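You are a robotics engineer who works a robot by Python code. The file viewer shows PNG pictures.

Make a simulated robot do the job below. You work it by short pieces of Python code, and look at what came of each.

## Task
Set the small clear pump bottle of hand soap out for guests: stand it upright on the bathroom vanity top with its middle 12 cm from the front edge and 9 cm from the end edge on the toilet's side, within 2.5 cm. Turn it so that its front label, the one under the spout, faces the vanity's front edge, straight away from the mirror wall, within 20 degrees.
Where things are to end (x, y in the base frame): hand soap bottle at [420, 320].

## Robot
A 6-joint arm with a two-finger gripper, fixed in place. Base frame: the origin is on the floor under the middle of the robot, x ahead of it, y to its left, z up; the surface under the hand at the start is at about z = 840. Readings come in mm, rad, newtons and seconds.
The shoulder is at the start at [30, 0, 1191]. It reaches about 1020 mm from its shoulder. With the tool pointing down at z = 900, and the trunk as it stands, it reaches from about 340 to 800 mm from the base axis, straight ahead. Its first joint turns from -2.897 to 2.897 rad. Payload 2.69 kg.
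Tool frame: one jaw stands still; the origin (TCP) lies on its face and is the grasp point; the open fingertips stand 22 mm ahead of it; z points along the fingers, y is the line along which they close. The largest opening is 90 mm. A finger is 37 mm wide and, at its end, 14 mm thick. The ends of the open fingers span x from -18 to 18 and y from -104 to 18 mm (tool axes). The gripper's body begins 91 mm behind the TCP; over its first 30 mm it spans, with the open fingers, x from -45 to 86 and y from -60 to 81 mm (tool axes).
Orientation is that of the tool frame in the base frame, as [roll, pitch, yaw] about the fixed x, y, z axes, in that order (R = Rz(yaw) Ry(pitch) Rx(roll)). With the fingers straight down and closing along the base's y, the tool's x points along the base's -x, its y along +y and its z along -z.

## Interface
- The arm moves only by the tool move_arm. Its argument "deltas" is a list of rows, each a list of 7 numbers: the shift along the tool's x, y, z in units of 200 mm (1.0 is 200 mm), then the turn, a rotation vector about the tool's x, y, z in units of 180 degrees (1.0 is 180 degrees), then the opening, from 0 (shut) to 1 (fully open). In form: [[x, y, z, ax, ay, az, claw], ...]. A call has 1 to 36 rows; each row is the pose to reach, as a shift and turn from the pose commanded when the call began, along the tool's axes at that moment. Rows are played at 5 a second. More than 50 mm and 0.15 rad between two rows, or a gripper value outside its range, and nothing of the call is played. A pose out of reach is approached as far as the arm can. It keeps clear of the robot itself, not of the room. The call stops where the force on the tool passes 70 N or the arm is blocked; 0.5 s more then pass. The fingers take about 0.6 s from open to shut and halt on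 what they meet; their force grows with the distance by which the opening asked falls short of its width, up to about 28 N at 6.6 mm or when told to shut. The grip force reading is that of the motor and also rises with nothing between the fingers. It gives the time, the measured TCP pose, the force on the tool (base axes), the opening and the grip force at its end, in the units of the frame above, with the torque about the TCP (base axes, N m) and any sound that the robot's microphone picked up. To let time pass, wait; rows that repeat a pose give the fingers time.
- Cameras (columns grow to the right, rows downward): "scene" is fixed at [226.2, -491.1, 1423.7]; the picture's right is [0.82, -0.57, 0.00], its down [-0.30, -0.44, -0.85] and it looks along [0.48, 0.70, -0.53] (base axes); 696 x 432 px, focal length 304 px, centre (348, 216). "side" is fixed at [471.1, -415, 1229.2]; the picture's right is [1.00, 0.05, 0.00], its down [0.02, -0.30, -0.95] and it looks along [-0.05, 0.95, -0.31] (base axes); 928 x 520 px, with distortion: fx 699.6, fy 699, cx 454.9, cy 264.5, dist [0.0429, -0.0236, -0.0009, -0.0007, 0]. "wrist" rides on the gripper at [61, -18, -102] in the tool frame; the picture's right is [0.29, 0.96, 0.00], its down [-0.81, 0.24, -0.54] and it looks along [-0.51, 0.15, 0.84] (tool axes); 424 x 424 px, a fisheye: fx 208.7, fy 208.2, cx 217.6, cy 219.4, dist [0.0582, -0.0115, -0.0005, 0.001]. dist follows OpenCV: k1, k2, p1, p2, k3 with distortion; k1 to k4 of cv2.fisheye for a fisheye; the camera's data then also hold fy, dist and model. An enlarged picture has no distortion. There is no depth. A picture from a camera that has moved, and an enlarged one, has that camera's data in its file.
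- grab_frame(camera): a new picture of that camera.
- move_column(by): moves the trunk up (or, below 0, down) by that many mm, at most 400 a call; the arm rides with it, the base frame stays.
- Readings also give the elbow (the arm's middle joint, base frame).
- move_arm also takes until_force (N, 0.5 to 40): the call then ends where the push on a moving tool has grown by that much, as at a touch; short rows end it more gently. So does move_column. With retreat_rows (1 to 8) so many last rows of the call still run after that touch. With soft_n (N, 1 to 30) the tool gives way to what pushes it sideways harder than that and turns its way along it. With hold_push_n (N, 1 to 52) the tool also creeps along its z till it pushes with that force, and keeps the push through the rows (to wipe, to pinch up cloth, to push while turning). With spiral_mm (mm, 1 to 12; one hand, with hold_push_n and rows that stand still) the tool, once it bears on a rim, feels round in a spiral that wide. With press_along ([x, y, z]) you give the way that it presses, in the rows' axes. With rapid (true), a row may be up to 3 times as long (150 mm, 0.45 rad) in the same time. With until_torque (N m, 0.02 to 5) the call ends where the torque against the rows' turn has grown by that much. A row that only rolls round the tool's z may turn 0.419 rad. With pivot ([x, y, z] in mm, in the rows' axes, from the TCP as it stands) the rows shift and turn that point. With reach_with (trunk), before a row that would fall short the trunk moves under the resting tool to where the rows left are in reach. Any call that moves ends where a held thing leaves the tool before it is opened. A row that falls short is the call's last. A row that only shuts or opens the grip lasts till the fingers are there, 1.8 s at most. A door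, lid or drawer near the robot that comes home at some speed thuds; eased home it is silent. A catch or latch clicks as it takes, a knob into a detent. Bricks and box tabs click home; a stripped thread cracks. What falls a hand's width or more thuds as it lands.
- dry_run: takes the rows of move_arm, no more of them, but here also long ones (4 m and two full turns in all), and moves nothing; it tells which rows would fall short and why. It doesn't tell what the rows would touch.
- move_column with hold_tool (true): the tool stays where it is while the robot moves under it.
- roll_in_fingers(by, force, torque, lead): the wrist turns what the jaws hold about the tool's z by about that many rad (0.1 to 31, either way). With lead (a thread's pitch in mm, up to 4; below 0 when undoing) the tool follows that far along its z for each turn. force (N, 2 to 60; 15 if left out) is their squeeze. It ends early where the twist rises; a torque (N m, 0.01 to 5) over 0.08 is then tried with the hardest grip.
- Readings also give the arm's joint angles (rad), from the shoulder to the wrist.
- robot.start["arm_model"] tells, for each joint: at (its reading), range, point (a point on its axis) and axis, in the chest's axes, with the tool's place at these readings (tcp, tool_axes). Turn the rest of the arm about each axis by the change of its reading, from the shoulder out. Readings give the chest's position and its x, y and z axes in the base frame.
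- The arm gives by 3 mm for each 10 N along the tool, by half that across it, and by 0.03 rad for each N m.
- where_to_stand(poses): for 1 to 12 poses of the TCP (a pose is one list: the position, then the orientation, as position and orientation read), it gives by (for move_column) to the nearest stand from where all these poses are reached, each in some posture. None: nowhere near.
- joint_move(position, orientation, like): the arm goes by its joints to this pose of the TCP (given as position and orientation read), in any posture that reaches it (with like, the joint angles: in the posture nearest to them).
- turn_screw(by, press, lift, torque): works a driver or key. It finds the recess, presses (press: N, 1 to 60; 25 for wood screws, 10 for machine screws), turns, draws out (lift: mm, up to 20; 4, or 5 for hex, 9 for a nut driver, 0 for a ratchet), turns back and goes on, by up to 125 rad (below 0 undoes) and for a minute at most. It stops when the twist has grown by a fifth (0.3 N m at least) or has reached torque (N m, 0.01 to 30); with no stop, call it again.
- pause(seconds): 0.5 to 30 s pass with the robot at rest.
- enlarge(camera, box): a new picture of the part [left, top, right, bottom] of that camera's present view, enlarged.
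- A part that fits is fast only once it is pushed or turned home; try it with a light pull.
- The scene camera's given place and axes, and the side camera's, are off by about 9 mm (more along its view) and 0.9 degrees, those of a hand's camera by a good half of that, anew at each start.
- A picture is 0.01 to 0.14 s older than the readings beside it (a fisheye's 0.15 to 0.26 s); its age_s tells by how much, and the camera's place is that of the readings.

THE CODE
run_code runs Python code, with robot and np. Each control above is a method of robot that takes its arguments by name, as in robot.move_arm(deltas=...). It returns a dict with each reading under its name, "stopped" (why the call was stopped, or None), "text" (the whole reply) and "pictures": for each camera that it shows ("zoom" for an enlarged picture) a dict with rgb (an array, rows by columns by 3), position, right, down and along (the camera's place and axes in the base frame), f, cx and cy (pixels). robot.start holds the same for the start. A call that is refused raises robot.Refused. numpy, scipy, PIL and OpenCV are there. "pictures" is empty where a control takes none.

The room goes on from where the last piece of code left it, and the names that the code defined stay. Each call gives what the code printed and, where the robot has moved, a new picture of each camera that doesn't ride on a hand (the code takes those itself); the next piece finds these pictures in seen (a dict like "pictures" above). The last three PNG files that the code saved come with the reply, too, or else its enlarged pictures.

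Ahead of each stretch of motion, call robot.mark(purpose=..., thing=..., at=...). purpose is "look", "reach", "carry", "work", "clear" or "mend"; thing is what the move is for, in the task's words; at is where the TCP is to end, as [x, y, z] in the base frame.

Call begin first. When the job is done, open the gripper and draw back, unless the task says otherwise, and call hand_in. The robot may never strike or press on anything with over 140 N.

Request:
begin()

```text
The code runs in /workdir/runs/start0.
time_s: 0.0
position: [384.3, 296.4, 1144.5]
orientation: [-3.141, -0.002, 3.141]
force: [-0.3, 0.5, -0.4]
torque: [-0.02, -0.01, 0.02]
opening: 89.8
finger_force: 0.1
joint angles: [-0.696, 0.241, 0.0, 1.969, 0.0, 0.93, 0.696]
elbow: [130.9, 89.0, 1576.5]
trunk travel left (down, up): [-260.0, 280.0]
chest position: [1.6, 1.8, 1190.3]
chest axes: [[1.0, -0.0002, -0.002], [0.0002, 1.0, -0.0013], [0.002, 0.0013, 1.0]]
at 0 s; pictures: scene, side
```

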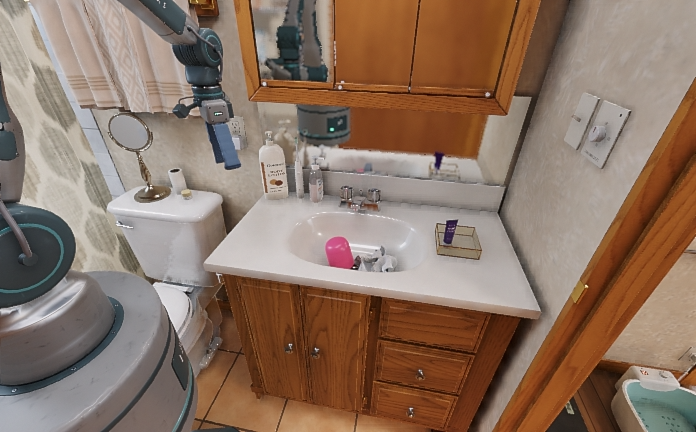

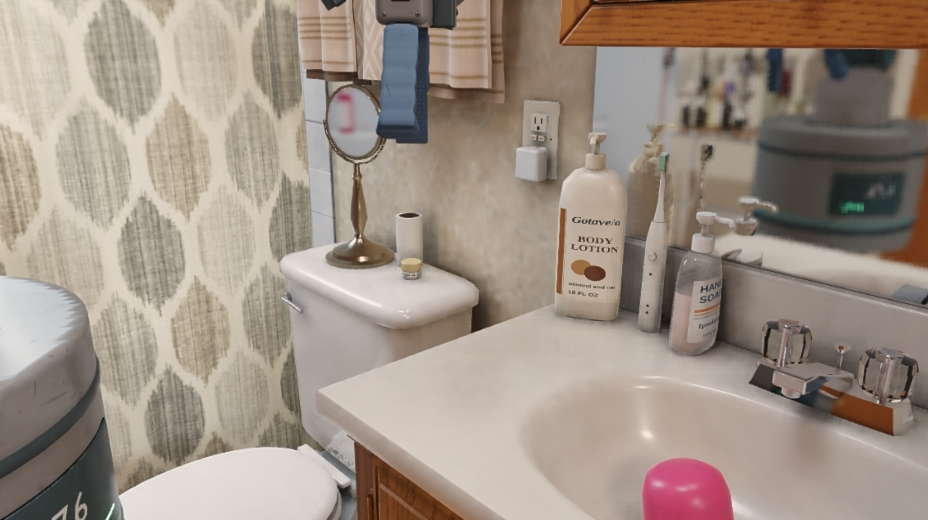

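```python
print(robot.start.keys())
print(robot.start['arm_model'])
for k,p in robot.start['pictures'].items():
    print(k,{a:b for a,b in p.items() if a!='rgb'})
from PIL import Image
def sv(p,n): Image.fromarray(p['rgb']).save(n)
z1=robot.enlarge(camera='side',box=[620,180,800,380]); print(z1['text'])
z2=robot.enlarge(camera='scene',box=[250,120,360,220]); print(z2['text'])
w=robot.grab_frame(camera='wrist'); print(w['text'])
sv(z1['pictures']['zoom'],'a.png');sv(z2['pictures']['zoom'],'b.png');sv(w['pictures']['wrist'],'c.png')
for z in (z1,z2,w):
  for k,p in z['pictures'].items():
    print(k,{a:b for a,b in p.items() if a!='rgb'},p['rgb'].shape)
```

```text
dict_keys(['stopped', 'text', 'time_s', 'position', 'orientation', 'force', 'torque', 'opening', 'finger_force', 'joint angles', 'elbow', 'trunk travel left (down, up)', 'chest position', 'chest axes', 'pictures', 'arm_model'])
{'at': [-0.69656, 0.24068, 0.0, 1.96908, -0.00052, 0.93078, 0.69708], 'range': [[-2.86234, 2.86234], [-1.46608, 2.05949], [0.0, 0.0], [0.03491, 2.56563], [-2.86234, 2.86234], [-2.00713, 2.00713], [-3.00197, 3.00197]], 'point': [[28.0, -1.3, -172.4], [27.6, -1.5, 0.7], [49.7, 16.9, 119.0], [130.5, 84.6, 385.5], [222.5, 161.5, 346.1], [379.5, 292.8, 194.7], [379.7, 292.9, 124.7]], 'axis': [[0.002, 0.0013, -1.0], [-0.6416, 0.767, -0.0003], [0.0, 0.0, 0.0], [-0.6416, 0.767, -0.0003], [0.6169, 0.5158, -0.5945], [-0.6419, 0.7668, -0.0007], [0.003, 0.0015, -1.0]], 'slides': [False, False, False, False, False, False, False], 'tcp': [380.2, 293.2, -43.3], 'tool_axes': [[-1.0, 0.0002, -0.003], [0.0002, 1.0, 0.0015], [0.003, 0.0015, -1.0]]}
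scene {'position': array([ 226.2, -491.1, 1423.7]), 'right': array([ 0.8223, -0.5691,  0.    ]), 'down': array([-0.3016, -0.4358, -0.848 ]), 'along': array([ 0.4826,  0.6973, -0.53  ]), 'f': 304.3, 'cx': 348.0, 'cy': 216.0, 'age_s': 0.103}
wrist {'position': array([ 324.1,  277.9, 1246.6]), 'right': array([-2.870e-01,  9.579e-01,  2.000e-04]), 'down': array([0.8087, 0.2422, 0.5361]), 'along': array([ 0.5135,  0.154 , -0.8441]), 'f': 208.7, 'cx': 217.6, 'cy': 219.4, 'fy': 208.2, 'dist': array([ 0.0582, -0.0115, -0.0005,  0.001 ]), 'model': 'fisheye', 'age_s': 0.238}
side {'position': array([ 471.1, -415. , 1229.2]), 'right': array([0.9986, 0.0537, 0.    ]), 'down': array([ 0.0164, -0.3047, -0.9523]), 'along': array([-0.0512,  0.9509, -0.3052]), 'f': 699.6, 'cx': 454.9, 'cy': 264.5, 'fy': 699.0, 'dist': array([ 0.0429, -0.0236, -0.0009, -0.0007,  0.    ]), 'model': 'radial', 'age_s': 0.105}
2.60 times; it has an f, cx and cy of its own
4.32 times; it has an f, cx and cy of its own
taken
zoom {'position': array([ 471.1, -415. , 1229.2]), 'right': array([0.9986, 0.0537, 0.    ]), 'down': array([ 0.0164, -0.3047, -0.9523]), 'along': array([-0.0512,  0.9509, -0.3052]), 'f': 1817.0, 'cx': -194.6, 'cy': 218.8, 'age_s': 0.105} (518, 928, 3)
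zoom {'position': array([ 226.2, -491.1, 1423.7]), 'right': array([ 0.8223, -0.5691,  0.    ]), 'down': array([-0.3016, -0.4358, -0.848 ]), 'along': array([ 0.4826,  0.6973, -0.53  ]), 'f': 1314.5, 'cx': 533.8, 'cy': 414.7, 'age_s': 0.103} (432, 696, 3)
wrist {'position': array([ 324.1,  277.9, 1246.6]), 'right': array([-2.870e-01,  9.579e-01,  2.000e-04]), 'down': array([0.8087, 0.2422, 0.5361]), 'along': array([ 0.5135,  0.154 , -0.8441]), 'f': 208.7, 'cx': 217.6, 'cy': 219.4, 'fy': 208.2, 'dist': array([ 0.0582, -0.0115, -0.0005,  0.001 ]), 'model': 'fisheye', 'age_s': 0.238} (424, 424, 3)
at 0 s; pictures: a.png, b.png, c.png
```

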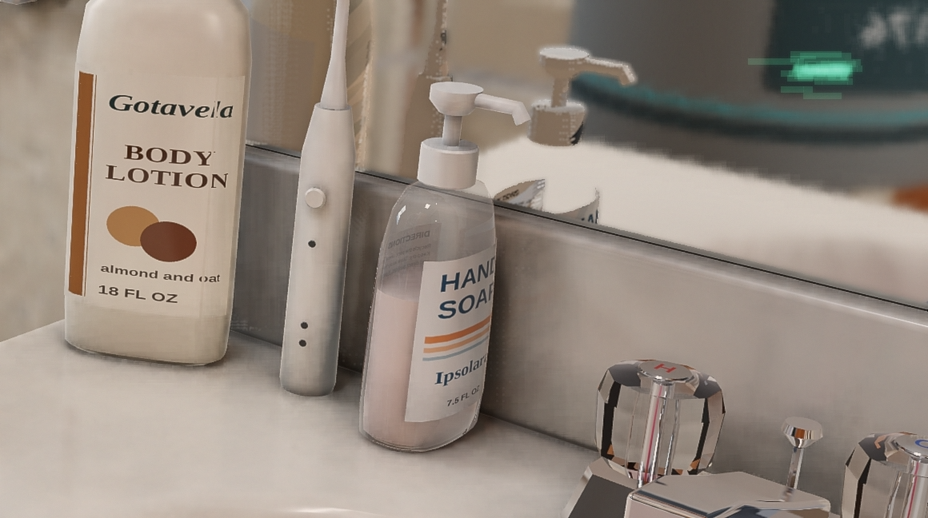

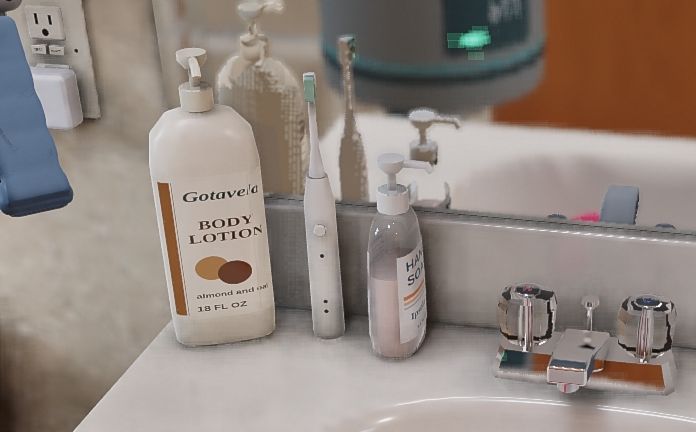

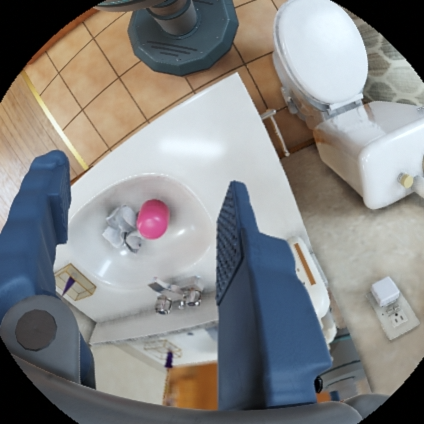

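```python
import cv2
np.set_printoptions(precision=3,suppress=True)
def ray(p,u,v):
    fy=p.get('fy',p['f'])
    K=np.array([[p['f'],0,p['cx']],[0,fy,p['cy']],[0,0,1.]])
    pt=np.array([[[u,v]]],float)
    if p.get('model')=='fisheye': xy=cv2.fisheye.undistortPoints(pt,K,np.array(p['dist']))[0,0]
    elif 'dist' in p: xy=cv2.undistortPoints(pt,K,np.array(p['dist']))[0,0]
    else: xy=[(u-p['cx'])/p['f'],(v-p['cy'])/fy]
    d=p['along']+xy[0]*p['right']+xy[1]*p['down']
    return np.array(p['position'],float),d/np.linalg.norm(d)
def onz(p,u,v,z):
    o,d=ray(p,u,v); return o+d*(z-o[2])/d[2]
def tri(*rs):
    A=np.zeros((3,3));b=np.zeros(3)
    for o,d in rs:
        M=np.eye(3)-np.outer(d,d);A+=M;b+=M@o
    x=np.linalg.solve(A,b)
    return x,[round(float(np.linalg.norm(np.cross(x-o,d))),1) for o,d in rs]
def proj(p,X):
    X=np.atleast_2d(np.array(X,float))-p['position']
    c=np.stack([X@p['right'],X@p['down'],X@p['along']],1)
    fy=p.get('fy',p['f'])
    K=np.array([[p['f'],0,p['cx']],[0,fy,p['cy']],[0,0,1.]])
    if p.get('model')=='fisheye': return cv2.fisheye.projectPoints(c[None],np.zeros(3),np.zeros(3),K,np.array(p['dist']))[0][0]
    return cv2.projectPoints(c,np.zeros(3),np.zeros(3),K,np.array(p.get('dist',np.zeros(5))))[0][:,0]
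S=robot.start['pictures']['scene'];D=robot.start['pictures']['side'];W0=w['pictures']['wrist']
Z1=z1['pictures']['zoom'];Z2=z2['pictures']['zoom']
print('corner',tri(ray(S,204,263),ray(D,317,391),ray(W0,237,72)))
print('corner',tri(ray(S,204,263),ray(D,317,391)))
print('pump top',tri(ray(Z1,455,86),ray(Z2,391,156)))
print('spout tip',tri(ray(Z1,524,121),ray(Z2,430,171)))
print('collar',tri(ray(Z1,447,165),ray(Z2,393,201)))
print('brush top',tri(ray(D,665,154),ray(Z2,309,73)))
print('brush button',tri(ray(Z1,315,197),ray(Z2,319,231)))
print('lotion top',tri(ray(D,598,133),ray(Z2,191,51)))
print('H',tri(ray(Z1,665,367),ray(Z2,526,289)))
for z in (840,):
  for n,(p,u,v) in dict(c=(S,204,263),c2=(D,317,391),c3=(W0,237,72),fr=(S,541,311),br=(S,498,212),fd=(D,490,519),ld=(D,553,305),lz=(Z2,75,430),lz2=(Z2,170,322),back=(Z1,590,452),back2=(Z1,240,333),bs=(Z2,690,349),bot=(Z1,410,451),bot2=(Z2,395,362),wf=(W0,72,185),wl=(W0,303,236)).items():
    print(n,onz(p,u,v,z))
z3=robot.enlarge(camera='side',box=[290,280,620,520]);z4=robot.enlarge(camera='scene',box=[190,180,330,300]);z5=robot.enlarge(camera='scene',box=[230,40,400,170])
Z3,Z4,Z5=[z['pictures']['zoom'] for z in (z3,z4,z5)]
sv(Z3,'a.png');sv(Z4,'b.png');sv(Z5,'c.png')
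```

```text
corner (array([268.985, 297.009, 844.891]), [1.7, 5.3, 3.7])
corner (array([268.939, 313.002, 834.888]), [2.0, 2.0])
pump top (array([ 735.981,  455.891, 1019.57 ]), [3.8, 3.8])
spout tip (array([ 763.579,  437.315, 1006.703]), [4.7, 4.7])
collar (array([736.19 , 456.785, 978.952]), [4.6, 4.6])
brush top (array([ 692.029,  510.04 , 1084.929]), [3.4, 3.4])
brush button (array([684.441, 501.932, 947.552]), [4.8, 4.8])
lotion top (array([ 611.853,  561.963, 1104.771]), [3.9, 3.9])
H (array([813.178, 363.655, 911.352]), [5.9, 5.9])
c [267.608 303.059 840.   ]
c2 [271.681 307.222 840.   ]
c3 [264.764 296.045 840.   ]
fr [ 894.54  -343.989  840.   ]
br [1229.576  -15.796  840.   ]
fd [473.919  89.484 840.   ]
ld [567.977 601.072 840.   ]
lz [433.876 472.086 840.   ]
lz2 [569.184 608.198 840.   ]
back [819.041 436.373 840.   ]
back2 [672.262 592.076 840.   ]
bs [938.907 288.725 840.   ]
bot [729.27  432.721 840.   ]
bot2 [706.177 420.766 840.   ]
wf [577.805 -12.186 840.   ]
wl [557.062 576.189 840.   ]
at 0 s; pictures: a.png, b.png, c.png
```

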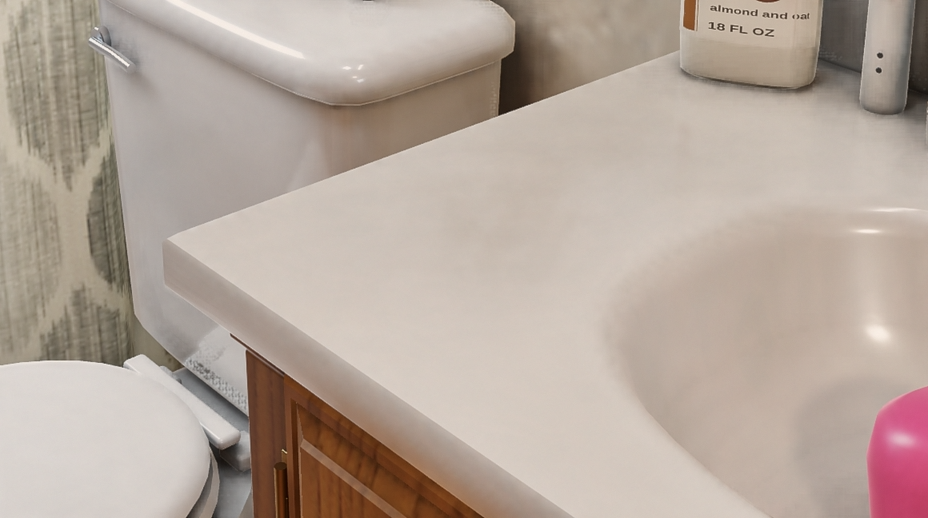

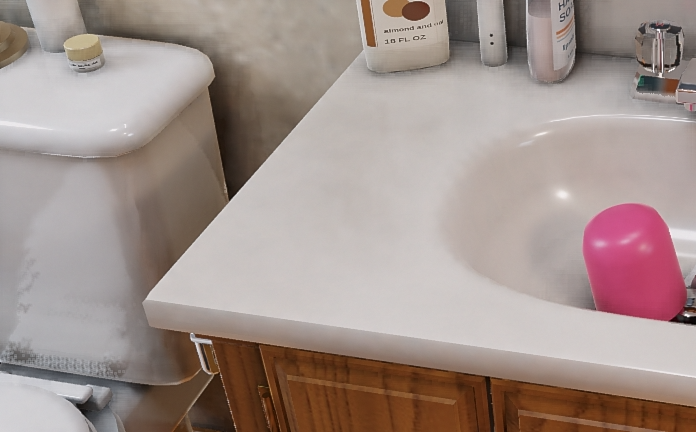

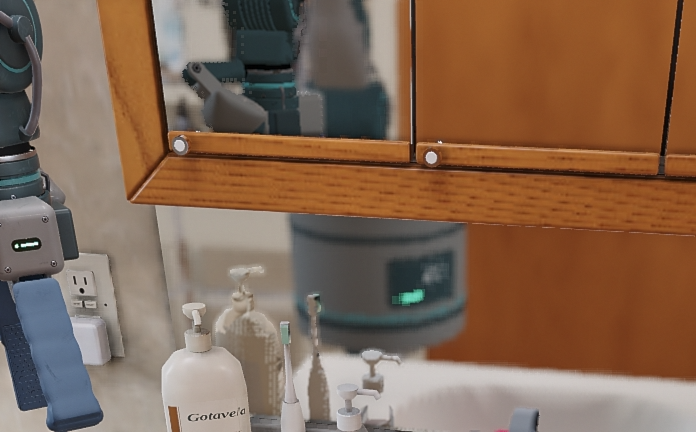

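```python
print('cab',tri(ray(D,561,44),ray(Z5,131,203)))
print('corner',tri(ray(Z3,165,239),ray(Z4,144,299)),onz(Z3,165,239,840),onz(Z4,144,299,840))
print(onz(Z3,678,53,840),onz(Z4,362,53,840))
z6=robot.enlarge(camera='side',box=[660,280,740,365]);z7=robot.enlarge(camera='side',box=[670,190,790,275]);z8=robot.enlarge(camera='scene',box=[285,145,345,210])
Z6,Z7,Z8=[z['pictures']['zoom'] for z in (z6,z7,z8)]
sv(Z6,'a.png');sv(Z7,'b.png');sv(Z8,'c.png')
```

```text
cab (array([ 553.762,  536.286, 1220.493]), [3.8, 3.8])
corner (array([267.517, 316.551, 833.273]), [2.3, 2.3]) [271.12  308.371 840.   ] [265.931 303.905 840.   ]
[569.428 603.265 840.   ] [568.934 606.472 840.   ]
at 0 s; pictures: a.png, b.png, c.png
```

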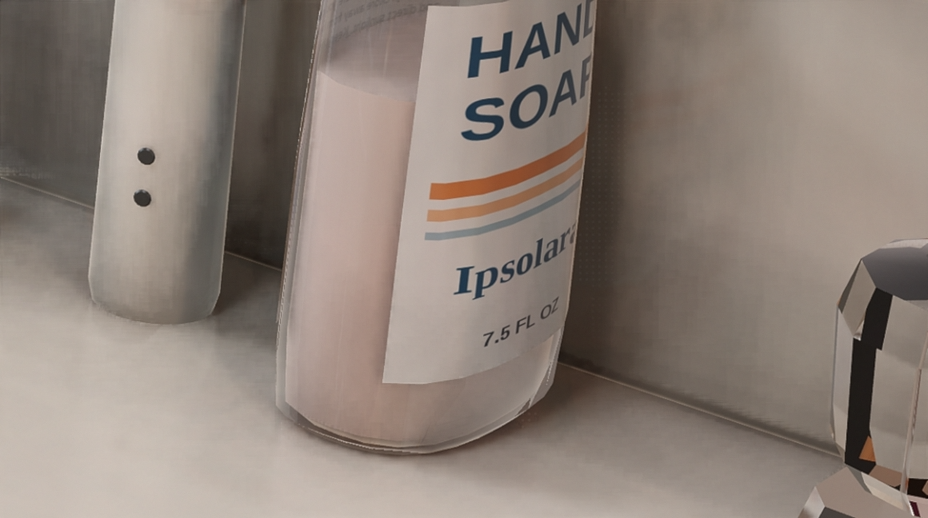

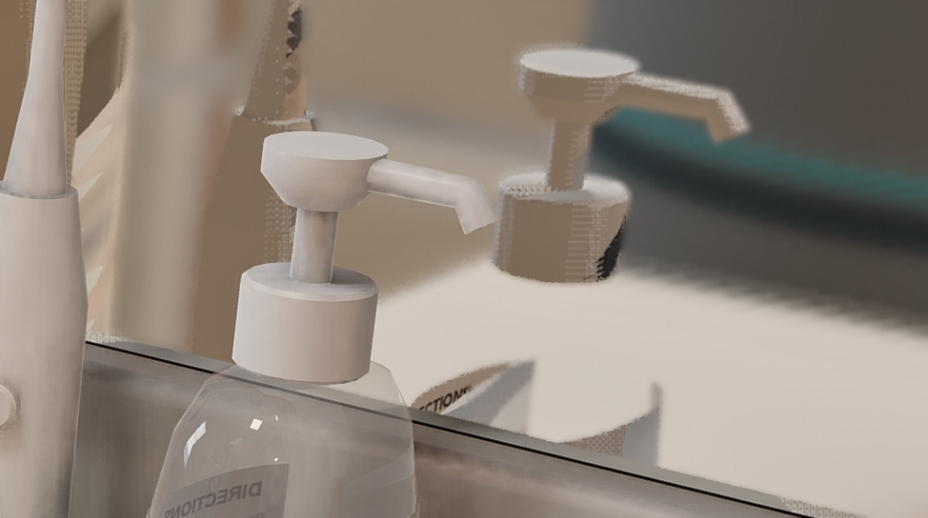

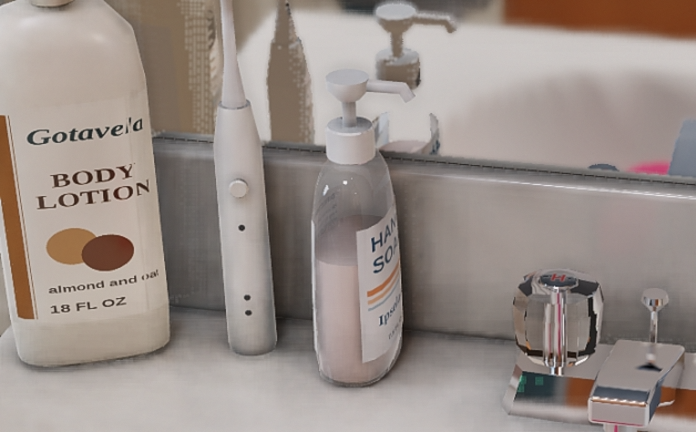

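```python
a=np.radians(44.6);n=np.array([np.cos(a),np.sin(a),0]);l=np.array([-np.sin(a),np.cos(a),0]);k=np.array([0,0,1.])
C0=np.array([269,306,0.])
def V(X): X=np.array(X)-C0; return np.array([X@n,-X@l,X[2]])
print('splash base',V(onz(Z6,565,362,840)),V(onz(Z6,0,177,840)),V(onz(Z8,420,331,840)))
def mir(p,u,v,dd):
    o,d=ray(p,u,v); o2=o+2*(dd-(o-C0)@n)*n; return o2,d-2*(d@n)*n
for dd in (490,500):
  for p,h,hm,t,tm in ((Z7,(326,145),(579,62),(480,228),(731,135)),(Z8,(347,76),(396,10),(409,98),(453,29))):
    H,e=tri(ray(p,*h),mir(p,*hm,dd));T,e2=tri(ray(p,*t),mir(p,*tm,dd))
    print(dd,H,e,T-H,e2,np.degrees(np.arctan2(*(T-H)[[1,0]])))
print('base outline side');
for uv in [(277,405),(300,428),(340,445),(400,455),(450,447),(500,428),(540,400),(553,378)]: print(V(onz(Z6,*uv,842)))
print('base outline scene')
for uv in [(319,372),(330,383),(352,387),(375,383),(392,369),(401,348)]: print(V(onz(Z8,*uv,842)))
print('brush',V(onz(Z6,155,300,842)),V(onz(Z8,252,343,842)),V(onz(Z6,90,295,842)),V(onz(Z6,220,303,842)))
print('cab',V([553.8,536.3,1220]),'pump',V([736,456,1019]),'H',V([813,363.6,911]),'lot',V([612,562,1104]))
```

```text
splash base [487.352 232.767 840.   ] [487.107  81.548 840.   ] [470.818 244.894 840.   ]
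490 [ 737.927  451.847 1023.316] [0.7, 0.7] [ 23.959 -25.557 -10.375] [0.8, 0.8] -46.84801608090676
490 [ 732.75   456.065 1015.923] [0.5, 0.5] [ 24.018 -25.32   -9.899] [0.8, 0.8] -46.5117109572352
500 [ 741.057  462.017 1020.901] [0.8, 0.8] [ 24.24  -25.856 -10.497] [0.8, 0.8] -46.848016080906824
500 [ 737.439  464.834 1012.148] [0.5, 0.5] [ 24.24  -25.554  -9.99 ] [0.8, 0.8] -46.51171095723558
base outline side
[414.823 205.249 842.   ]
[408.085 215.113 842.   ]
[406.872 225.495 842.   ]
[411.947 236.632 842.   ]
[423.483 241.537 842.   ]
[440.225 243.57  842.   ]
[460.023 241.777 842.   ]
[472.959 237.636 842.   ]
base outline scene
[406.294 200.065 842.   ]
[394.816 210.166 842.   ]
[392.642 224.083 842.   ]
[399.699 235.979 842.   ]
[417.81  241.398 842.   ]
[443.964 240.019 842.   ]
brush [444.883 154.361 842.   ] [433.353 149.929 842.   ] [436.173 142.728 842.   ] [454.558 165.269 842.   ]
cab [ 364.491   35.994 1220.   ] pump [ 437.839  221.102 1019.   ] H [427.786 340.959 911.   ] lot [ 423.976   58.56  1104.   ]
at 0 s; pictures: none, as the robot has not moved
```

```python
from scipy.spatial.transform import Rotation as Rot, Slerp
def RR(yaw,tilt):
    y,t=np.radians([yaw,tilt]);f=np.array([np.cos(y),np.sin(y),0]);ly=np.array([-np.sin(y),np.cos(y),0])
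    z=f*np.sin(t)-k*np.cos(t);return np.stack([np.cross(ly,z),ly,z],1)
def pose(r): return np.array(r['position'],float),Rot.from_euler('xyz',r['orientation']).as_matrix()
cmd=list(pose(robot.start))
def rows(ps):
    p0,R0=cmd
    return [[*map(float,R0.T@(p-p0)/200),*map(float,Rot.from_matrix(R0.T@R).as_rotvec()/np.pi),float(np.clip(g/90,0,1))] for p,R,g in ps]
def go(ps,**kw):
    r=robot.move_arm(deltas=rows(ps),**kw)
    if r['stopped']: cmd[:]=pose(r)
    else: cmd[:]=ps[-1][0].copy(),ps[-1][1].copy()
    print(r['text']);return r
ss=lambda t:(lambda u:u*u*(3-2*u))(np.clip(t,0,1))
B=np.array([733,452,900.]);YAW=43.3;TILT=55
Rg=RR(YAW,TILT);G=B+21*Rg[:,1];PRE=G+7*Rg[:,1]-110*Rg[:,2]
Rp=RR(-45.4,TILT);P=np.array([419.5,321.5,900])+21*Rp[:,1]
e=lambda R:list(map(float,Rot.from_matrix(R).as_euler('xyz')))
print(G,PRE,P)
print(robot.where_to_stand(poses=[[*map(float,p),*e(R)] for p,R in ((PRE,Rg),(G,Rg),(P,Rp),(P-120*Rp[:,2],Rp))])['text'])
N=15;p0=cmd[0].copy()
path1=[(p0+(PRE-p0)*ss(i/N),RR(YAW*ss(i/N),TILT*ss(i/N)),90-26*ss(i/N)) for i in range(1,N+1)]
print(robot.dry_run(deltas=rows(path1+[(G,Rg,64),(G+[-60,-60,40],Rg,40),((G+P)/2+[0,0,40],RR(0,TILT),40),(P+[0,0,40],Rp,40),(P,Rp,40),(P-120*Rp[:,2],Rp,60)]))['text'])
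pk=tri(ray(D,686,465),ray(S,337,239));print('pink',pk,V(pk[0]))
z=robot.enlarge(camera='scene',box=[160,20,270,180]);sv(z['pictures']['zoom'],'a.png')
```

```text
[718.598 467.283 900.   ] [648.22  410.581 963.093] [434.453 336.245 900.   ]
by: -100.0
would fall short: row 11, 12, 13, 14, 15, 16, 17, 18 (row 11: joint 4 at its end (1 is at the shoulder); short by 25.0 mm and 0.105 rad; another posture of the arm reaches the last pose; with reach_with the robot looks for a place from which the rows are in reach)
pink (array([671.364, 216.34 , 813.22 ]), [2.9, 2.9]) [223.539 346.361 813.22 ]
at 0 s; pictures: scene, side, a.png
```

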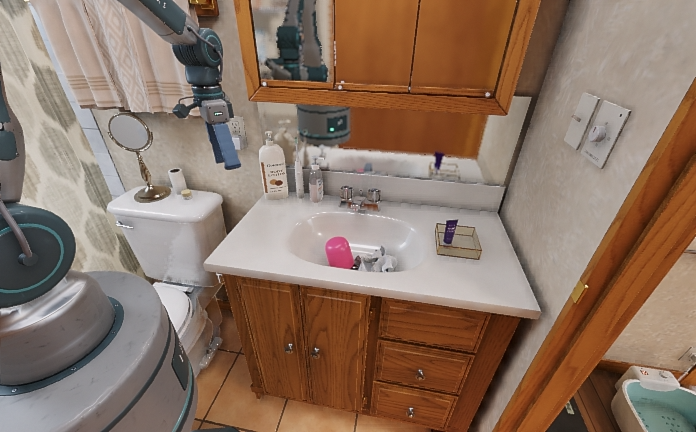

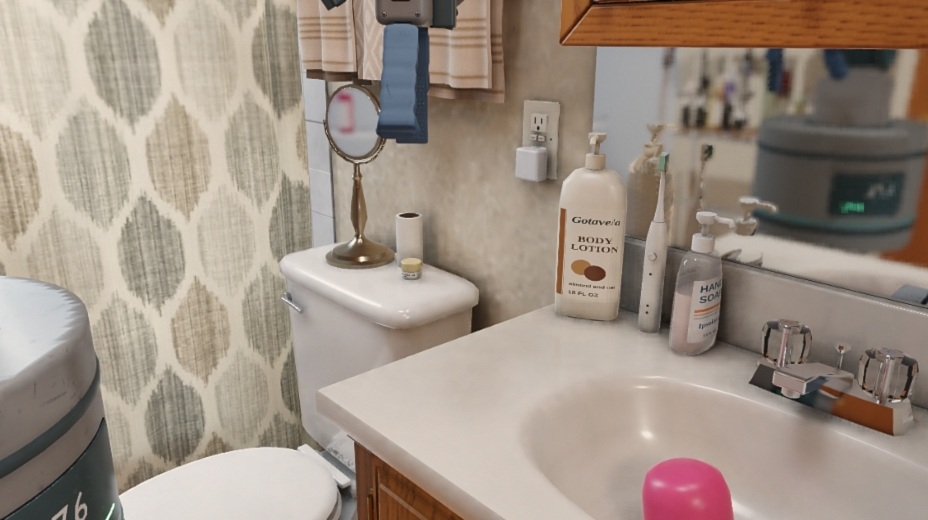

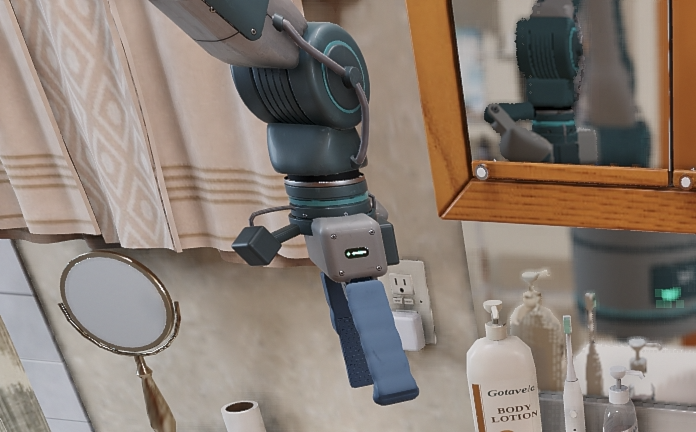

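```python
from scipy.optimize import least_squares
M=robot.start['arm_model'];q0=np.array(M['at']);CP=np.array(robot.start['chest position']);CA=np.array(robot.start['chest axes']).T
def fk(q,dz=0):
    R=np.eye(3);t=np.zeros(3);pts=[]
    for i in range(7):
        ax=np.array(M['axis'][i]);pt=np.array(M['point'][i]);pts.append(CP+[0,0,dz]+CA@(R@pt+t))
        if i==2: continue
        Ri=Rot.from_rotvec(ax/np.linalg.norm(ax)*(q[i]-q0[i])).as_matrix()
        t=t+R@(pt-Ri@pt);R=R@Ri
    return CP+[0,0,dz]+CA@(R@np.array(M['tcp'])+t),CA@R@np.array(M['tool_axes']).T,pts
def ik(p,R,q,dz=0):
    def f(x):
        a,b,_=fk(x,dz);return np.r_[(a-p)/200,Rot.from_matrix(b@R.T).as_rotvec(),1e-3*(x-q)]
    return least_squares(f,q).x
def plan(T,dz):
    Rg=RR(YAW,T);G=B+21*Rg[:,1];PRE=G+7*Rg[:,1]-110*Rg[:,2]
    Rp=RR(-45.4,T);P=np.array([419.5,321.5,900])+21*Rp[:,1]
    s=p0+[0,0,dz]
    ps=[(s+(PRE-s)*i/6,RR(YAW*i/6,T*i/6)) for i in range(1,7)]+[(G,Rg)]+[(G+(P-G)*i/6+[0,0,35],RR(YAW+(-45.4-YAW)*i/6,T)) for i in range(0,7)]+[(P,Rp),(P-120*Rp[:,2],Rp)]
    q=q0.copy();print(T,dz)
    for p,R in ps:
        q=ik(p,R,q,dz);print(p.round(),q[[0,1,3,4,5,6]].round(2),V(fk(q,dz)[2][5]).round(),V(fk(q,dz)[2][4]).round())
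plan(35,0);plan(40,0);plan(40,-100);plan(65,0)
```

```text
35 0
[ 432.  319. 1119.] [-0.69  0.35  1.9  -0.08  0.81  0.62] [ 105.   91. 1356.] [ -93.   74. 1515.]
[ 479.  341. 1093.] [-0.68  0.44  1.84 -0.13  0.68  0.53] [ 132.   99. 1326.] [ -60.   80. 1492.]
[ 526.  363. 1067.] [-0.66  0.54  1.77 -0.16  0.54  0.41] [ 157.  112. 1294.] [ -29.   91. 1466.]
[ 573.  385. 1042.] [-0.63  0.65  1.69 -0.13  0.4   0.24] [ 181.  132. 1260.] [  -0.  106. 1437.]
[ 621.  407. 1016.] [-0.6   0.76  1.59  0.06  0.28 -0.08] [ 207.  158. 1224.] [  28.  125. 1402.]
[668. 429. 990.] [-0.56  0.88  1.46  0.53  0.23 -0.68] [ 234.  189. 1185.] [  56.  149. 1362.]
[719. 467. 900.] [-0.56  1.18  1.11  0.41  0.28 -0.56] [ 297.  198. 1095.] [ 109.  157. 1262.]
[719. 467. 935.] [-0.56  1.12  1.13  0.37  0.31 -0.51] [ 297.  198. 1130.] [ 103.  156. 1290.]
[671. 445. 935.] [-0.63  1.    1.4  -0.49  0.16  0.6 ] [ 253.  145. 1130.] [  82.  120. 1317.]
[624. 424. 935.] [-0.7   0.92  1.57 -1.24  0.27  1.62] [ 218.   95. 1130.] [  65.   84. 1333.]
[577. 402. 935.] [-0.78  0.88  1.68 -1.29  0.44  1.96] [ 191.   50. 1130.] [  50.   50. 1342.]
[529. 380. 935.] [-0.85  0.85  1.76 -1.19  0.59  2.16] [ 170.   11. 1130.] [  39.   20. 1348.]
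[482. 358. 935.] [-0.91  0.83  1.8  -1.04  0.72  2.31] [ 153.  -20. 1130.] [  29.   -4. 1352.]
[434. 336. 935.] [-0.95  0.81  1.84 -0.87  0.83  2.46] [ 139.  -42. 1130.] [  21.  -21. 1355.]
[434. 336. 900.] [-0.95  0.88  1.82 -0.92  0.79  2.52] [ 139.  -42. 1095.] [  33.  -24. 1326.]
[386. 385. 998.] [-1.08  0.71  1.8  -0.72  0.97  2.39] [ 139. -111. 1193.] [  -5.  -67. 1399.]
40 0
[ 431.  318. 1118.] [-0.7   0.34  1.91 -0.09  0.79  0.63] [ 101.   88. 1354.] [ -95.   73. 1515.]
[ 477.  339. 1091.] [-0.69  0.43  1.87 -0.16  0.64  0.56] [ 124.   95. 1323.] [ -65.   78. 1492.]
[ 523.  360. 1064.] [-0.67  0.53  1.82 -0.22  0.47  0.47] [ 144.  108. 1288.] [ -36.   88. 1466.]
[ 570.  381. 1038.] [-0.64  0.63  1.76 -0.2   0.3   0.31] [ 164.  129. 1250.] [  -8.  104. 1436.]
[ 616.  403. 1011.] [-0.59  0.74  1.68  0.13  0.15 -0.16] [ 186.  156. 1210.] [  20.  125. 1400.]
[662. 424. 984.] [-0.55  0.87  1.55  1.35  0.14 -1.51] [ 210.  189. 1167.] [  47.  151. 1358.]
[719. 467. 900.] [-0.56  1.16  1.19  0.88  0.16 -1.03] [ 280.  197. 1082.] [ 103.  158. 1261.]
[719. 467. 935.] [-0.56  1.1   1.21  0.73  0.19 -0.87] [ 280.  197. 1117.] [  97.  157. 1289.]
[671. 445. 935.] [-0.63  0.99  1.46  1.53 -0.09 -1.42] [ 237.  141. 1117.] [  77.  117. 1314.]
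[624. 424. 935.] [-0.71  0.92  1.62  1.43 -0.3  -1.05] [ 204.   87. 1117.] [  61.   78. 1328.]
[577. 402. 935.] [-0.8   0.88  1.72  1.6  -0.49 -0.93] [ 179.   38. 1117.] [  48.   41. 1336.]
[529. 380. 935.] [-0.87  0.86  1.77  1.81 -0.65 -0.82] [ 162.   -3. 1117.] [  39.    9. 1340.]
[482. 358. 935.] [-0.94  0.85  1.8   2.01 -0.79 -0.72] [ 149.  -36. 1117.] [  31.  -17. 1342.]
[434. 336. 935.] [-0.98  0.84  1.83  2.21 -0.9  -0.61] [ 139.  -58. 1117.] [  25.  -35. 1344.]
[434. 336. 900.] [-0.98  0.91  1.8   2.17 -0.87 -0.56] [ 139.  -58. 1082.] [  36.  -37. 1314.]
[380. 391. 992.] [-1.12  0.76  1.77  2.36 -1.04 -0.68] [ 139. -135. 1174.] [   1.  -87. 1382.]
40 -100
[ 431.  318. 1034.] [-0.7   0.32  1.89 -0.09  0.83  0.63] [ 101.   88. 1271.] [-102.   72. 1424.]
[ 477.  339. 1024.] [-0.69  0.39  1.84 -0.15  0.71  0.54] [ 124.   95. 1256.] [ -78.   77. 1411.]
[ 523.  360. 1014.] [-0.67  0.45  1.78 -0.18  0.58  0.42] [ 144.  108. 1238.] [ -55.   86. 1395.]
[ 570.  381. 1004.] [-0.64  0.53  1.72 -0.14  0.43  0.25] [ 164.  129. 1217.] [ -32.  100. 1377.]
[616. 403. 994.] [-0.59  0.61  1.64  0.06  0.3  -0.09] [ 186.  156. 1193.] [  -8.  120. 1354.]
[662. 424. 984.] [-0.55  0.71  1.54  0.59  0.24 -0.73] [ 210.  189. 1167.] [  17.  144. 1327.]
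[719. 467. 900.] [-0.56  0.99  1.23  0.51  0.26 -0.65] [ 280.  197. 1082.] [  84.  154. 1238.]
[719. 467. 935.] [-0.56  0.94  1.23  0.43  0.3  -0.56] [ 280.  197. 1117.] [  76.  152. 1262.]
[671. 445. 935.] [-0.63  0.82  1.48 -0.54  0.17  0.63] [ 237.  141. 1117.] [  50.  113. 1287.]
[624. 424. 935.] [-0.72  0.75  1.64 -1.21  0.32  1.57] [ 204.   87. 1117.] [  29.   76. 1302.]
[577. 402. 935.] [-0.8   0.7   1.73 -1.23  0.52  1.87] [ 179.   38. 1117.] [  14.   42. 1311.]
[529. 380. 935.] [-0.87  0.67  1.79 -1.13  0.71  2.06] [ 162.   -3. 1117.] [   2.   12. 1315.]
[482. 358. 935.] [-0.94  0.66  1.82 -0.99  0.87  2.21] [ 149.  -36. 1117.] [  -6.  -11. 1318.]
[434. 336. 935.] [-0.98  0.65  1.84 -0.84  1.01  2.36] [ 139.  -58. 1117.] [ -13.  -27. 1319.]
[434. 336. 900.] [-0.98  0.71  1.84 -0.87  0.97  2.42] [ 139.  -58. 1082.] [   1.  -30. 1294.]
[380. 391. 992.] [-1.12  0.59  1.75 -0.71  1.18  2.32] [ 139. -135. 1174.] [ -34.  -75. 1351.]
65 0
[ 427.  314. 1111.] [-0.72  0.31  1.98 -0.16  0.69  0.71] [  83.   78. 1345.] [-107.   66. 1514.]
[ 470.  332. 1078.] [-0.72  0.39  2.01 -0.41  0.43  0.82] [  86.   78. 1300.] [ -85.   68. 1488.]
[ 513.  350. 1045.] [-0.69  0.49  2.04 -1.19  0.18  1.45] [  87.   90. 1246.] [ -59.   77. 1455.]
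[ 556.  368. 1012.] [-0.65  0.62  2.03 -2.78  0.28  2.9 ] [  90.  113. 1186.] [ -28.   97. 1410.]
[598. 386. 979.] [-0.58  0.79  1.96 -3.21  0.55  3.18] [ 100.  146. 1119.] [   4.  127. 1354.]
[641. 404. 946.] [-0.51  0.97  1.82 -3.45  0.8   3.26] [ 118.  187. 1047.] [  35.  164. 1287.]
[719. 467. 900.] [-0.54  1.2   1.39 -3.49  0.61  3.34] [ 218.  196. 1001.] [  89.  165. 1218.]
[719. 467. 935.] [-0.54  1.13  1.44 -3.5   0.58  3.36] [ 218.  196. 1036.] [  83.  163. 1249.]
[671. 445. 935.] [-0.65  1.05  1.65 -2.93  0.7   3.04] [ 177.  123. 1036.] [  69.  109. 1266.]
[624. 424. 935.] [-0.77  1.01  1.76 -2.47  0.83  2.9 ] [ 150.   55. 1036.] [  60.   54. 1274.]
[577. 402. 935.] [-0.89  1.    1.8  -2.07  0.95  2.82] [ 135.   -6. 1036.] [  52.    2. 1276.]
[529. 380. 935.] [-0.98  1.01  1.79 -1.71  1.06  2.76] [ 131.  -58. 1036.] [  47.  -40. 1275.]
[482. 358. 935.] [-1.05  1.02  1.75 -1.39  1.17  2.74] [ 133.  -96. 1036.] [  44.  -71. 1273.]
[434. 336. 935.] [-1.09  1.03  1.71 -1.11  1.29  2.74] [ 139. -121. 1036.] [  44.  -90. 1270.]
[434. 336. 900.] [-1.09  1.11  1.67 -1.12  1.27  2.78] [ 139. -121. 1001.] [  53.  -93. 1238.]
[358. 414. 951.] [-1.27  1.06  1.56 -0.94  1.42  2.68] [ 139. -230. 1051.] [  27. -170. 1272.]
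at 0 s; pictures: none, as the robot has not moved
```

```python
plan(41,-160)
z=robot.enlarge(camera='wrist',box=[0,120,424,424]);sv(z['pictures']['zoom'],'a.png')
z=robot.enlarge(camera='scene',box=[0,230,320,432]);sv(z['pictures']['zoom'],'b.png')
```

```text
41 -160
[430. 317. 984.] [-0.7   0.31  1.89 -0.09  0.85  0.63] [ 101.   88. 1221.] [-106.   72. 1368.]
[477. 339. 984.] [-0.69  0.36  1.82 -0.15  0.75  0.54] [ 122.   94. 1215.] [ -86.   76. 1361.]
[523. 360. 984.] [-0.67  0.41  1.76 -0.17  0.63  0.41] [ 142.  108. 1207.] [ -67.   85. 1351.]
[569. 381. 984.] [-0.64  0.47  1.7  -0.13  0.5   0.23] [ 161.  128. 1195.] [ -47.   98. 1339.]
[615. 402. 983.] [-0.59  0.55  1.62  0.05  0.38 -0.08] [ 182.  155. 1180.] [ -26.  116. 1323.]
[661. 423. 983.] [-0.55  0.63  1.52  0.45  0.32 -0.59] [ 205.  189. 1163.] [  -2.  140. 1302.]
[719. 467. 900.] [-0.56  0.91  1.24  0.43  0.32 -0.56] [ 277.  197. 1080.] [  69.  151. 1218.]
[719. 467. 935.] [-0.56  0.86  1.22  0.36  0.37 -0.49] [ 277.  197. 1115.] [  61.  149. 1240.]
[671. 445. 935.] [-0.63  0.74  1.47 -0.38  0.24  0.47] [ 234.  140. 1115.] [  32.  110. 1266.]
[624. 424. 935.] [-0.72  0.65  1.63 -1.    0.37  1.34] [ 201.   85. 1115.] [   9.   74. 1281.]
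[577. 402. 935.] [-0.8   0.6   1.72 -1.1   0.57  1.71] [ 177.   36. 1115.] [  -8.   40. 1289.]
[529. 380. 935.] [-0.88  0.58  1.77 -1.04  0.77  1.93] [ 160.   -6. 1115.] [ -20.   12. 1294.]
[482. 358. 935.] [-0.94  0.56  1.8  -0.93  0.95  2.11] [ 148.  -39. 1115.] [ -28.  -10. 1296.]
[434. 336. 935.] [-0.99  0.55  1.82 -0.8   1.11  2.27] [ 139.  -62. 1115.] [ -35.  -25. 1297.]
[434. 336. 900.] [-0.99  0.61  1.83 -0.83  1.06  2.33] [ 139.  -62. 1080.] [ -21.  -28. 1275.]
[379. 392. 991.] [-1.13  0.52  1.7  -0.7   1.29  2.24] [ 139. -140. 1170.] [ -52.  -71. 1323.]
at 0 s; pictures: a.png, b.png
```

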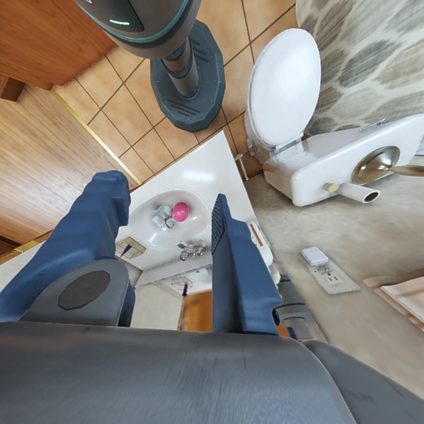

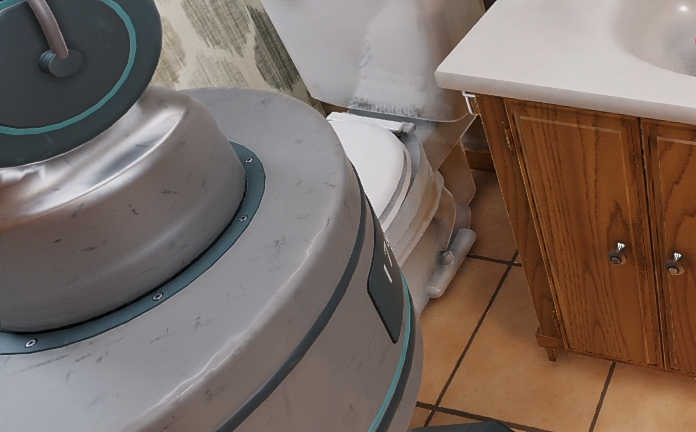

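```python
ps,Rs=pose(robot.start)
for uv in [(233,181),(246,186),(258,232),(287,240),(310,300),(332,365),(243,255),(218,305),(218,408),(68,160),(68,238),(34,160)]:
    o,d=ray(W0,*uv);o=Rs.T@(o-ps);d=Rs.T@d;print(uv,(o+d*(18-o[0])/d[0]).round(1))
TILT=41;Rg=RR(YAW,TILT);G=B+21*Rg[:,1];PRE=G+5*Rg[:,1]-125*Rg[:,2];print(PRE,V(PRE))
robot.mark(purpose='reach',thing='hand soap bottle',at=[float(x) for x in G])
r=robot.move_column(by=-160);print(r['text'])
cmd[:]=pose(r);p1=cmd[0].copy();N=12
path1=[(p1+(PRE-p1)*ss(i/N),RR(YAW*ss(i/N),TILT*ss(i/N)),90-24*ss(i/N)) for i in range(1,N+1)]
t=robot.dry_run(deltas=rows(path1))['text'];print(t)
if 'would fall short: row' not in t and not r['stopped']:
    r=go(path1)
    W1=robot.grab_frame(camera='wrist')['pictures']['wrist'];Image.fromarray(W1['rgb']).resize((848,848),Image.LANCZOS).save('a.png')
    print(proj(W1,[B,B+[0,0,120],B-[0,0,60]]))
```

```text
(233, 181) [18.   3.8 14.6]
(246, 186) [18.  11.9 12.6]
(258, 232) [ 18.   11.2 -34.4]
(287, 240) [ 18.   24.7 -35. ]
(310, 300) [ 18.   24.3 -65.9]
(332, 365) [ 18.   24.3 -87.6]
(243, 255) [ 18.    2.9 -50.6]
(218, 305) [ 18.   -5.8 -72. ]
(218, 408) [ 18.   -5.8 -96.2]
(68, 160) [ 18.  -84.7 -12.2]
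(68, 238) [ 18.  -50.1 -62.4]
(34, 160) [  18.  -101.2  -20.5]
[655.486 414.68  994.339] [351.498 193.989 994.339]
time_s: 2.5
position: [383.6, 294.4, 985.4]
orientation: [-3.141, -0.002, 3.141]
force: [0.7, -0.3, -1.2]
torque: [-0.02, 0.0, 0.02]
opening: 89.8
finger_force: 0.0
joint angles: [-0.696, 0.241, 0.0, 1.969, 0.0, 0.932, 0.696]
elbow: [131.0, 87.5, 1413.7]
trunk travel left (down, up): [-100.0, 440.0]
chest position: [2.0, 1.5, 1032.7]
chest axes: [[1.0, 0.0, -0.002], [0.0, 1.0, -0.0013], [0.002, 0.0013, 1.0]]
every row is in reach
time_s: 6.1
position: [655.6, 414.6, 996.1]
orientation: [3.138, 0.717, -2.389]
force: [0.6, 0.8, -0.5]
torque: [0.01, 0.0, 0.04]
opening: 65.4
finger_force: 0.0
joint angles: [-0.539, 0.585, 0.0, 1.56, 0.475, 0.321, -0.618]
elbow: [249.2, 133.9, 1348.7]
joints allow a turn about the tool's z of: [3.665, -2.443]
trunk travel left (down, up): [-100.0, 440.0]
chest position: [3.1, 2.0, 1030.4]
chest axes: [[1.0, 0.0, -0.0029], [0.0, 1.0, -0.0016], [0.0029, 0.0016, 1.0]]
[[195.447 149.91 ]
 [166.953 257.473]
 [206.838 112.799]]
at 6 s; pictures: scene, side, a.png
```

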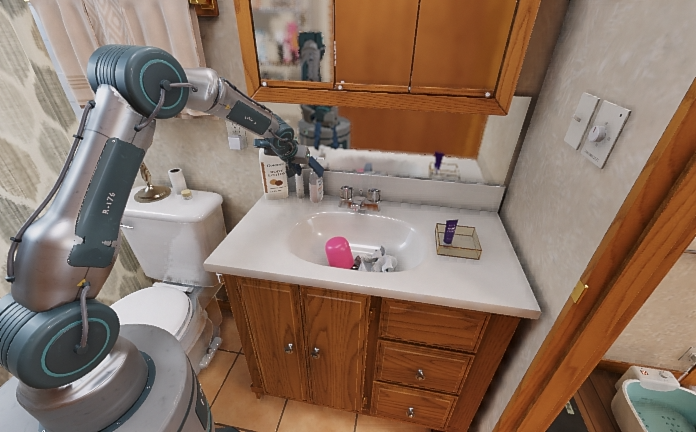

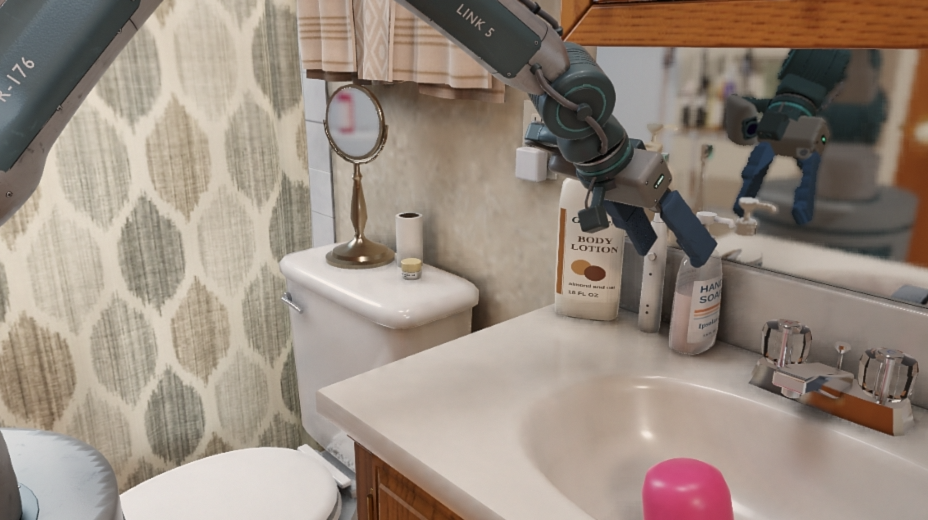

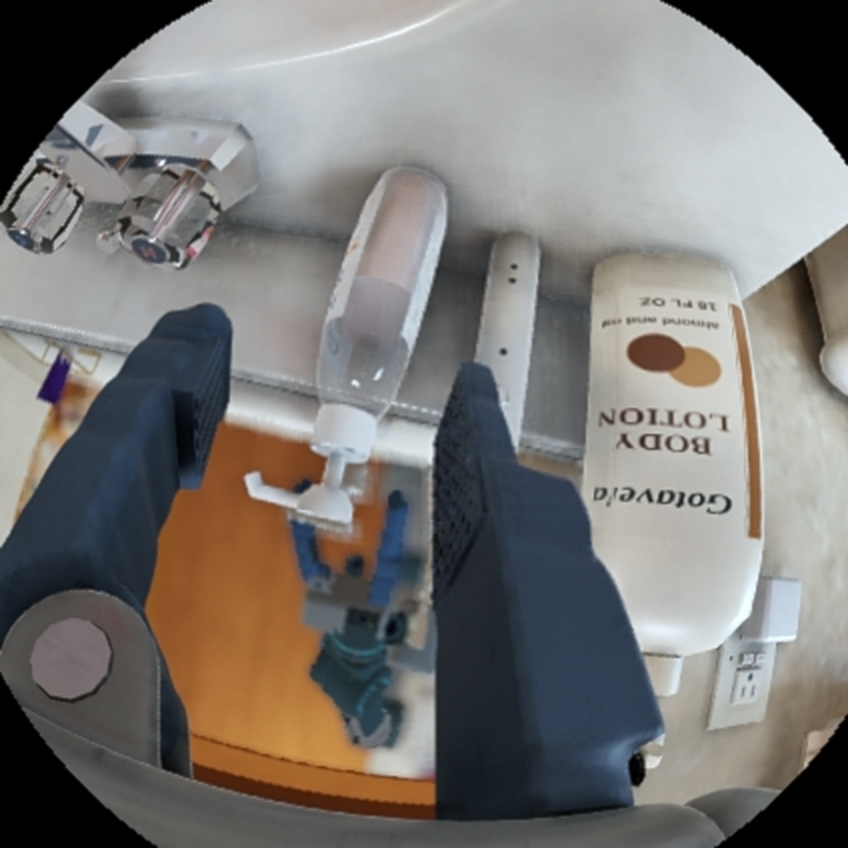

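```python
pc,Rc=pose(r)
T=lambda X:(Rc.T@(np.array(X)-pc)).round(1)
print(V(W1['position']),T(W1['position']))
def onn(p,u,v,nn):
    o,d=ray(p,u,v);return o+d*(nn-(o-C0)@n)/(d@n)
for nm,uv,nn in [('botL',(447,200),428),('botR',(372,188),428),('midL',(427,300),433),('midR',(337,280),433),('upL',(408,365),433),('upR',(320,345),433),('col',(345,430),433),('head',(326,515),433),('tb1',(493,250),440),('tb2',(540,255),440),('tb3',(477,345),440),('tb4',(530,350),440)]:
    X=onn(W1,uv[0]/2-.25,uv[1]/2-.25,nn);print(nm,V(X).round(1),T(X))
for nm,a_,b_ in [('collar',(345,430),(Z1,447,165)),('tip',(253,474),(Z7,480,228)),('dot',(514,267),(Z6,142,198)),('dot3',(504,352),(Z1,312,244))]:
    X,e_=tri(ray(W1,a_[0]/2-.25,a_[1]/2-.25),ray(*b_));print(nm,X,V(X),T(X),e_)
print('base front',V(onz(W1,206,83,841)),V(onz(W1,259,116,841)))
za=robot.enlarge(camera='wrist',box=[100,60,300,280])['pictures']['zoom'];sv(za,'a.png')
zb=robot.enlarge(camera='side',box=[560,90,860,290])['pictures']['zoom'];sv(zb,'b.png')
zc=robot.enlarge(camera='scene',box=[270,100,350,190])['pictures']['zoom'];sv(zc,'c.png')
```

```text
[ 237.011  210.27  1034.   ] [  61.1  -18.7 -103.6]
botL [428.  206.4 813. ] [ 62.4 -11.  188.4]
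botR [428.  255.1 819.7] [ 57.1 -59.7 184. ]
midL [433.  202.7 893.6] [  5.8  -6.9 130.9]
midR [433.  254.7 895.1] [  3.8 -58.9 130.5]
upL [433.  204.2 936.6] [-22.5  -8.4  98.5]
upR [433.  251.3 937.4] [-24.  -55.4  98.5]
col [433.  226.8 978.8] [-50.6 -30.8  67. ]
head [ 433.   225.7 1020.7] [-78.2 -29.6  35.4]
tb1 [440.  168.5 834.1] [ 40.3  27.3 179.9]
tb2 [440.  135.5 824.4] [ 47.3  60.2 186.8]
tb3 [440.  168.6 909.5] [ -9.3  27.4 123.1]
tb4 [440.  136.4 902.5] [ -4.   59.6 127.9]
collar [736.293 448.587 981.836] [432.843 226.585 981.836] [-52.5 -30.6  64.6] [2.9, 2.9]
tip [ 760.607  421.094 1011.994] [ 430.851  263.234 1011.994] [-71.6 -67.2  41.1] [1.4, 1.4]
dot [676.493 474.695 878.038] [408.596 166.008 878.038] [ 35.1  29.1 126.1] [5.2, 5.2]
dot3 [680.171 484.438 927.793] [418.055 161.652 927.793] [-4.6 33.8 94.8] [5.1, 5.1]
base front [386.604 229.965 841.   ] [411.723 160.663 841.   ]
at 6 s; pictures: a.png, b.png, c.png
```

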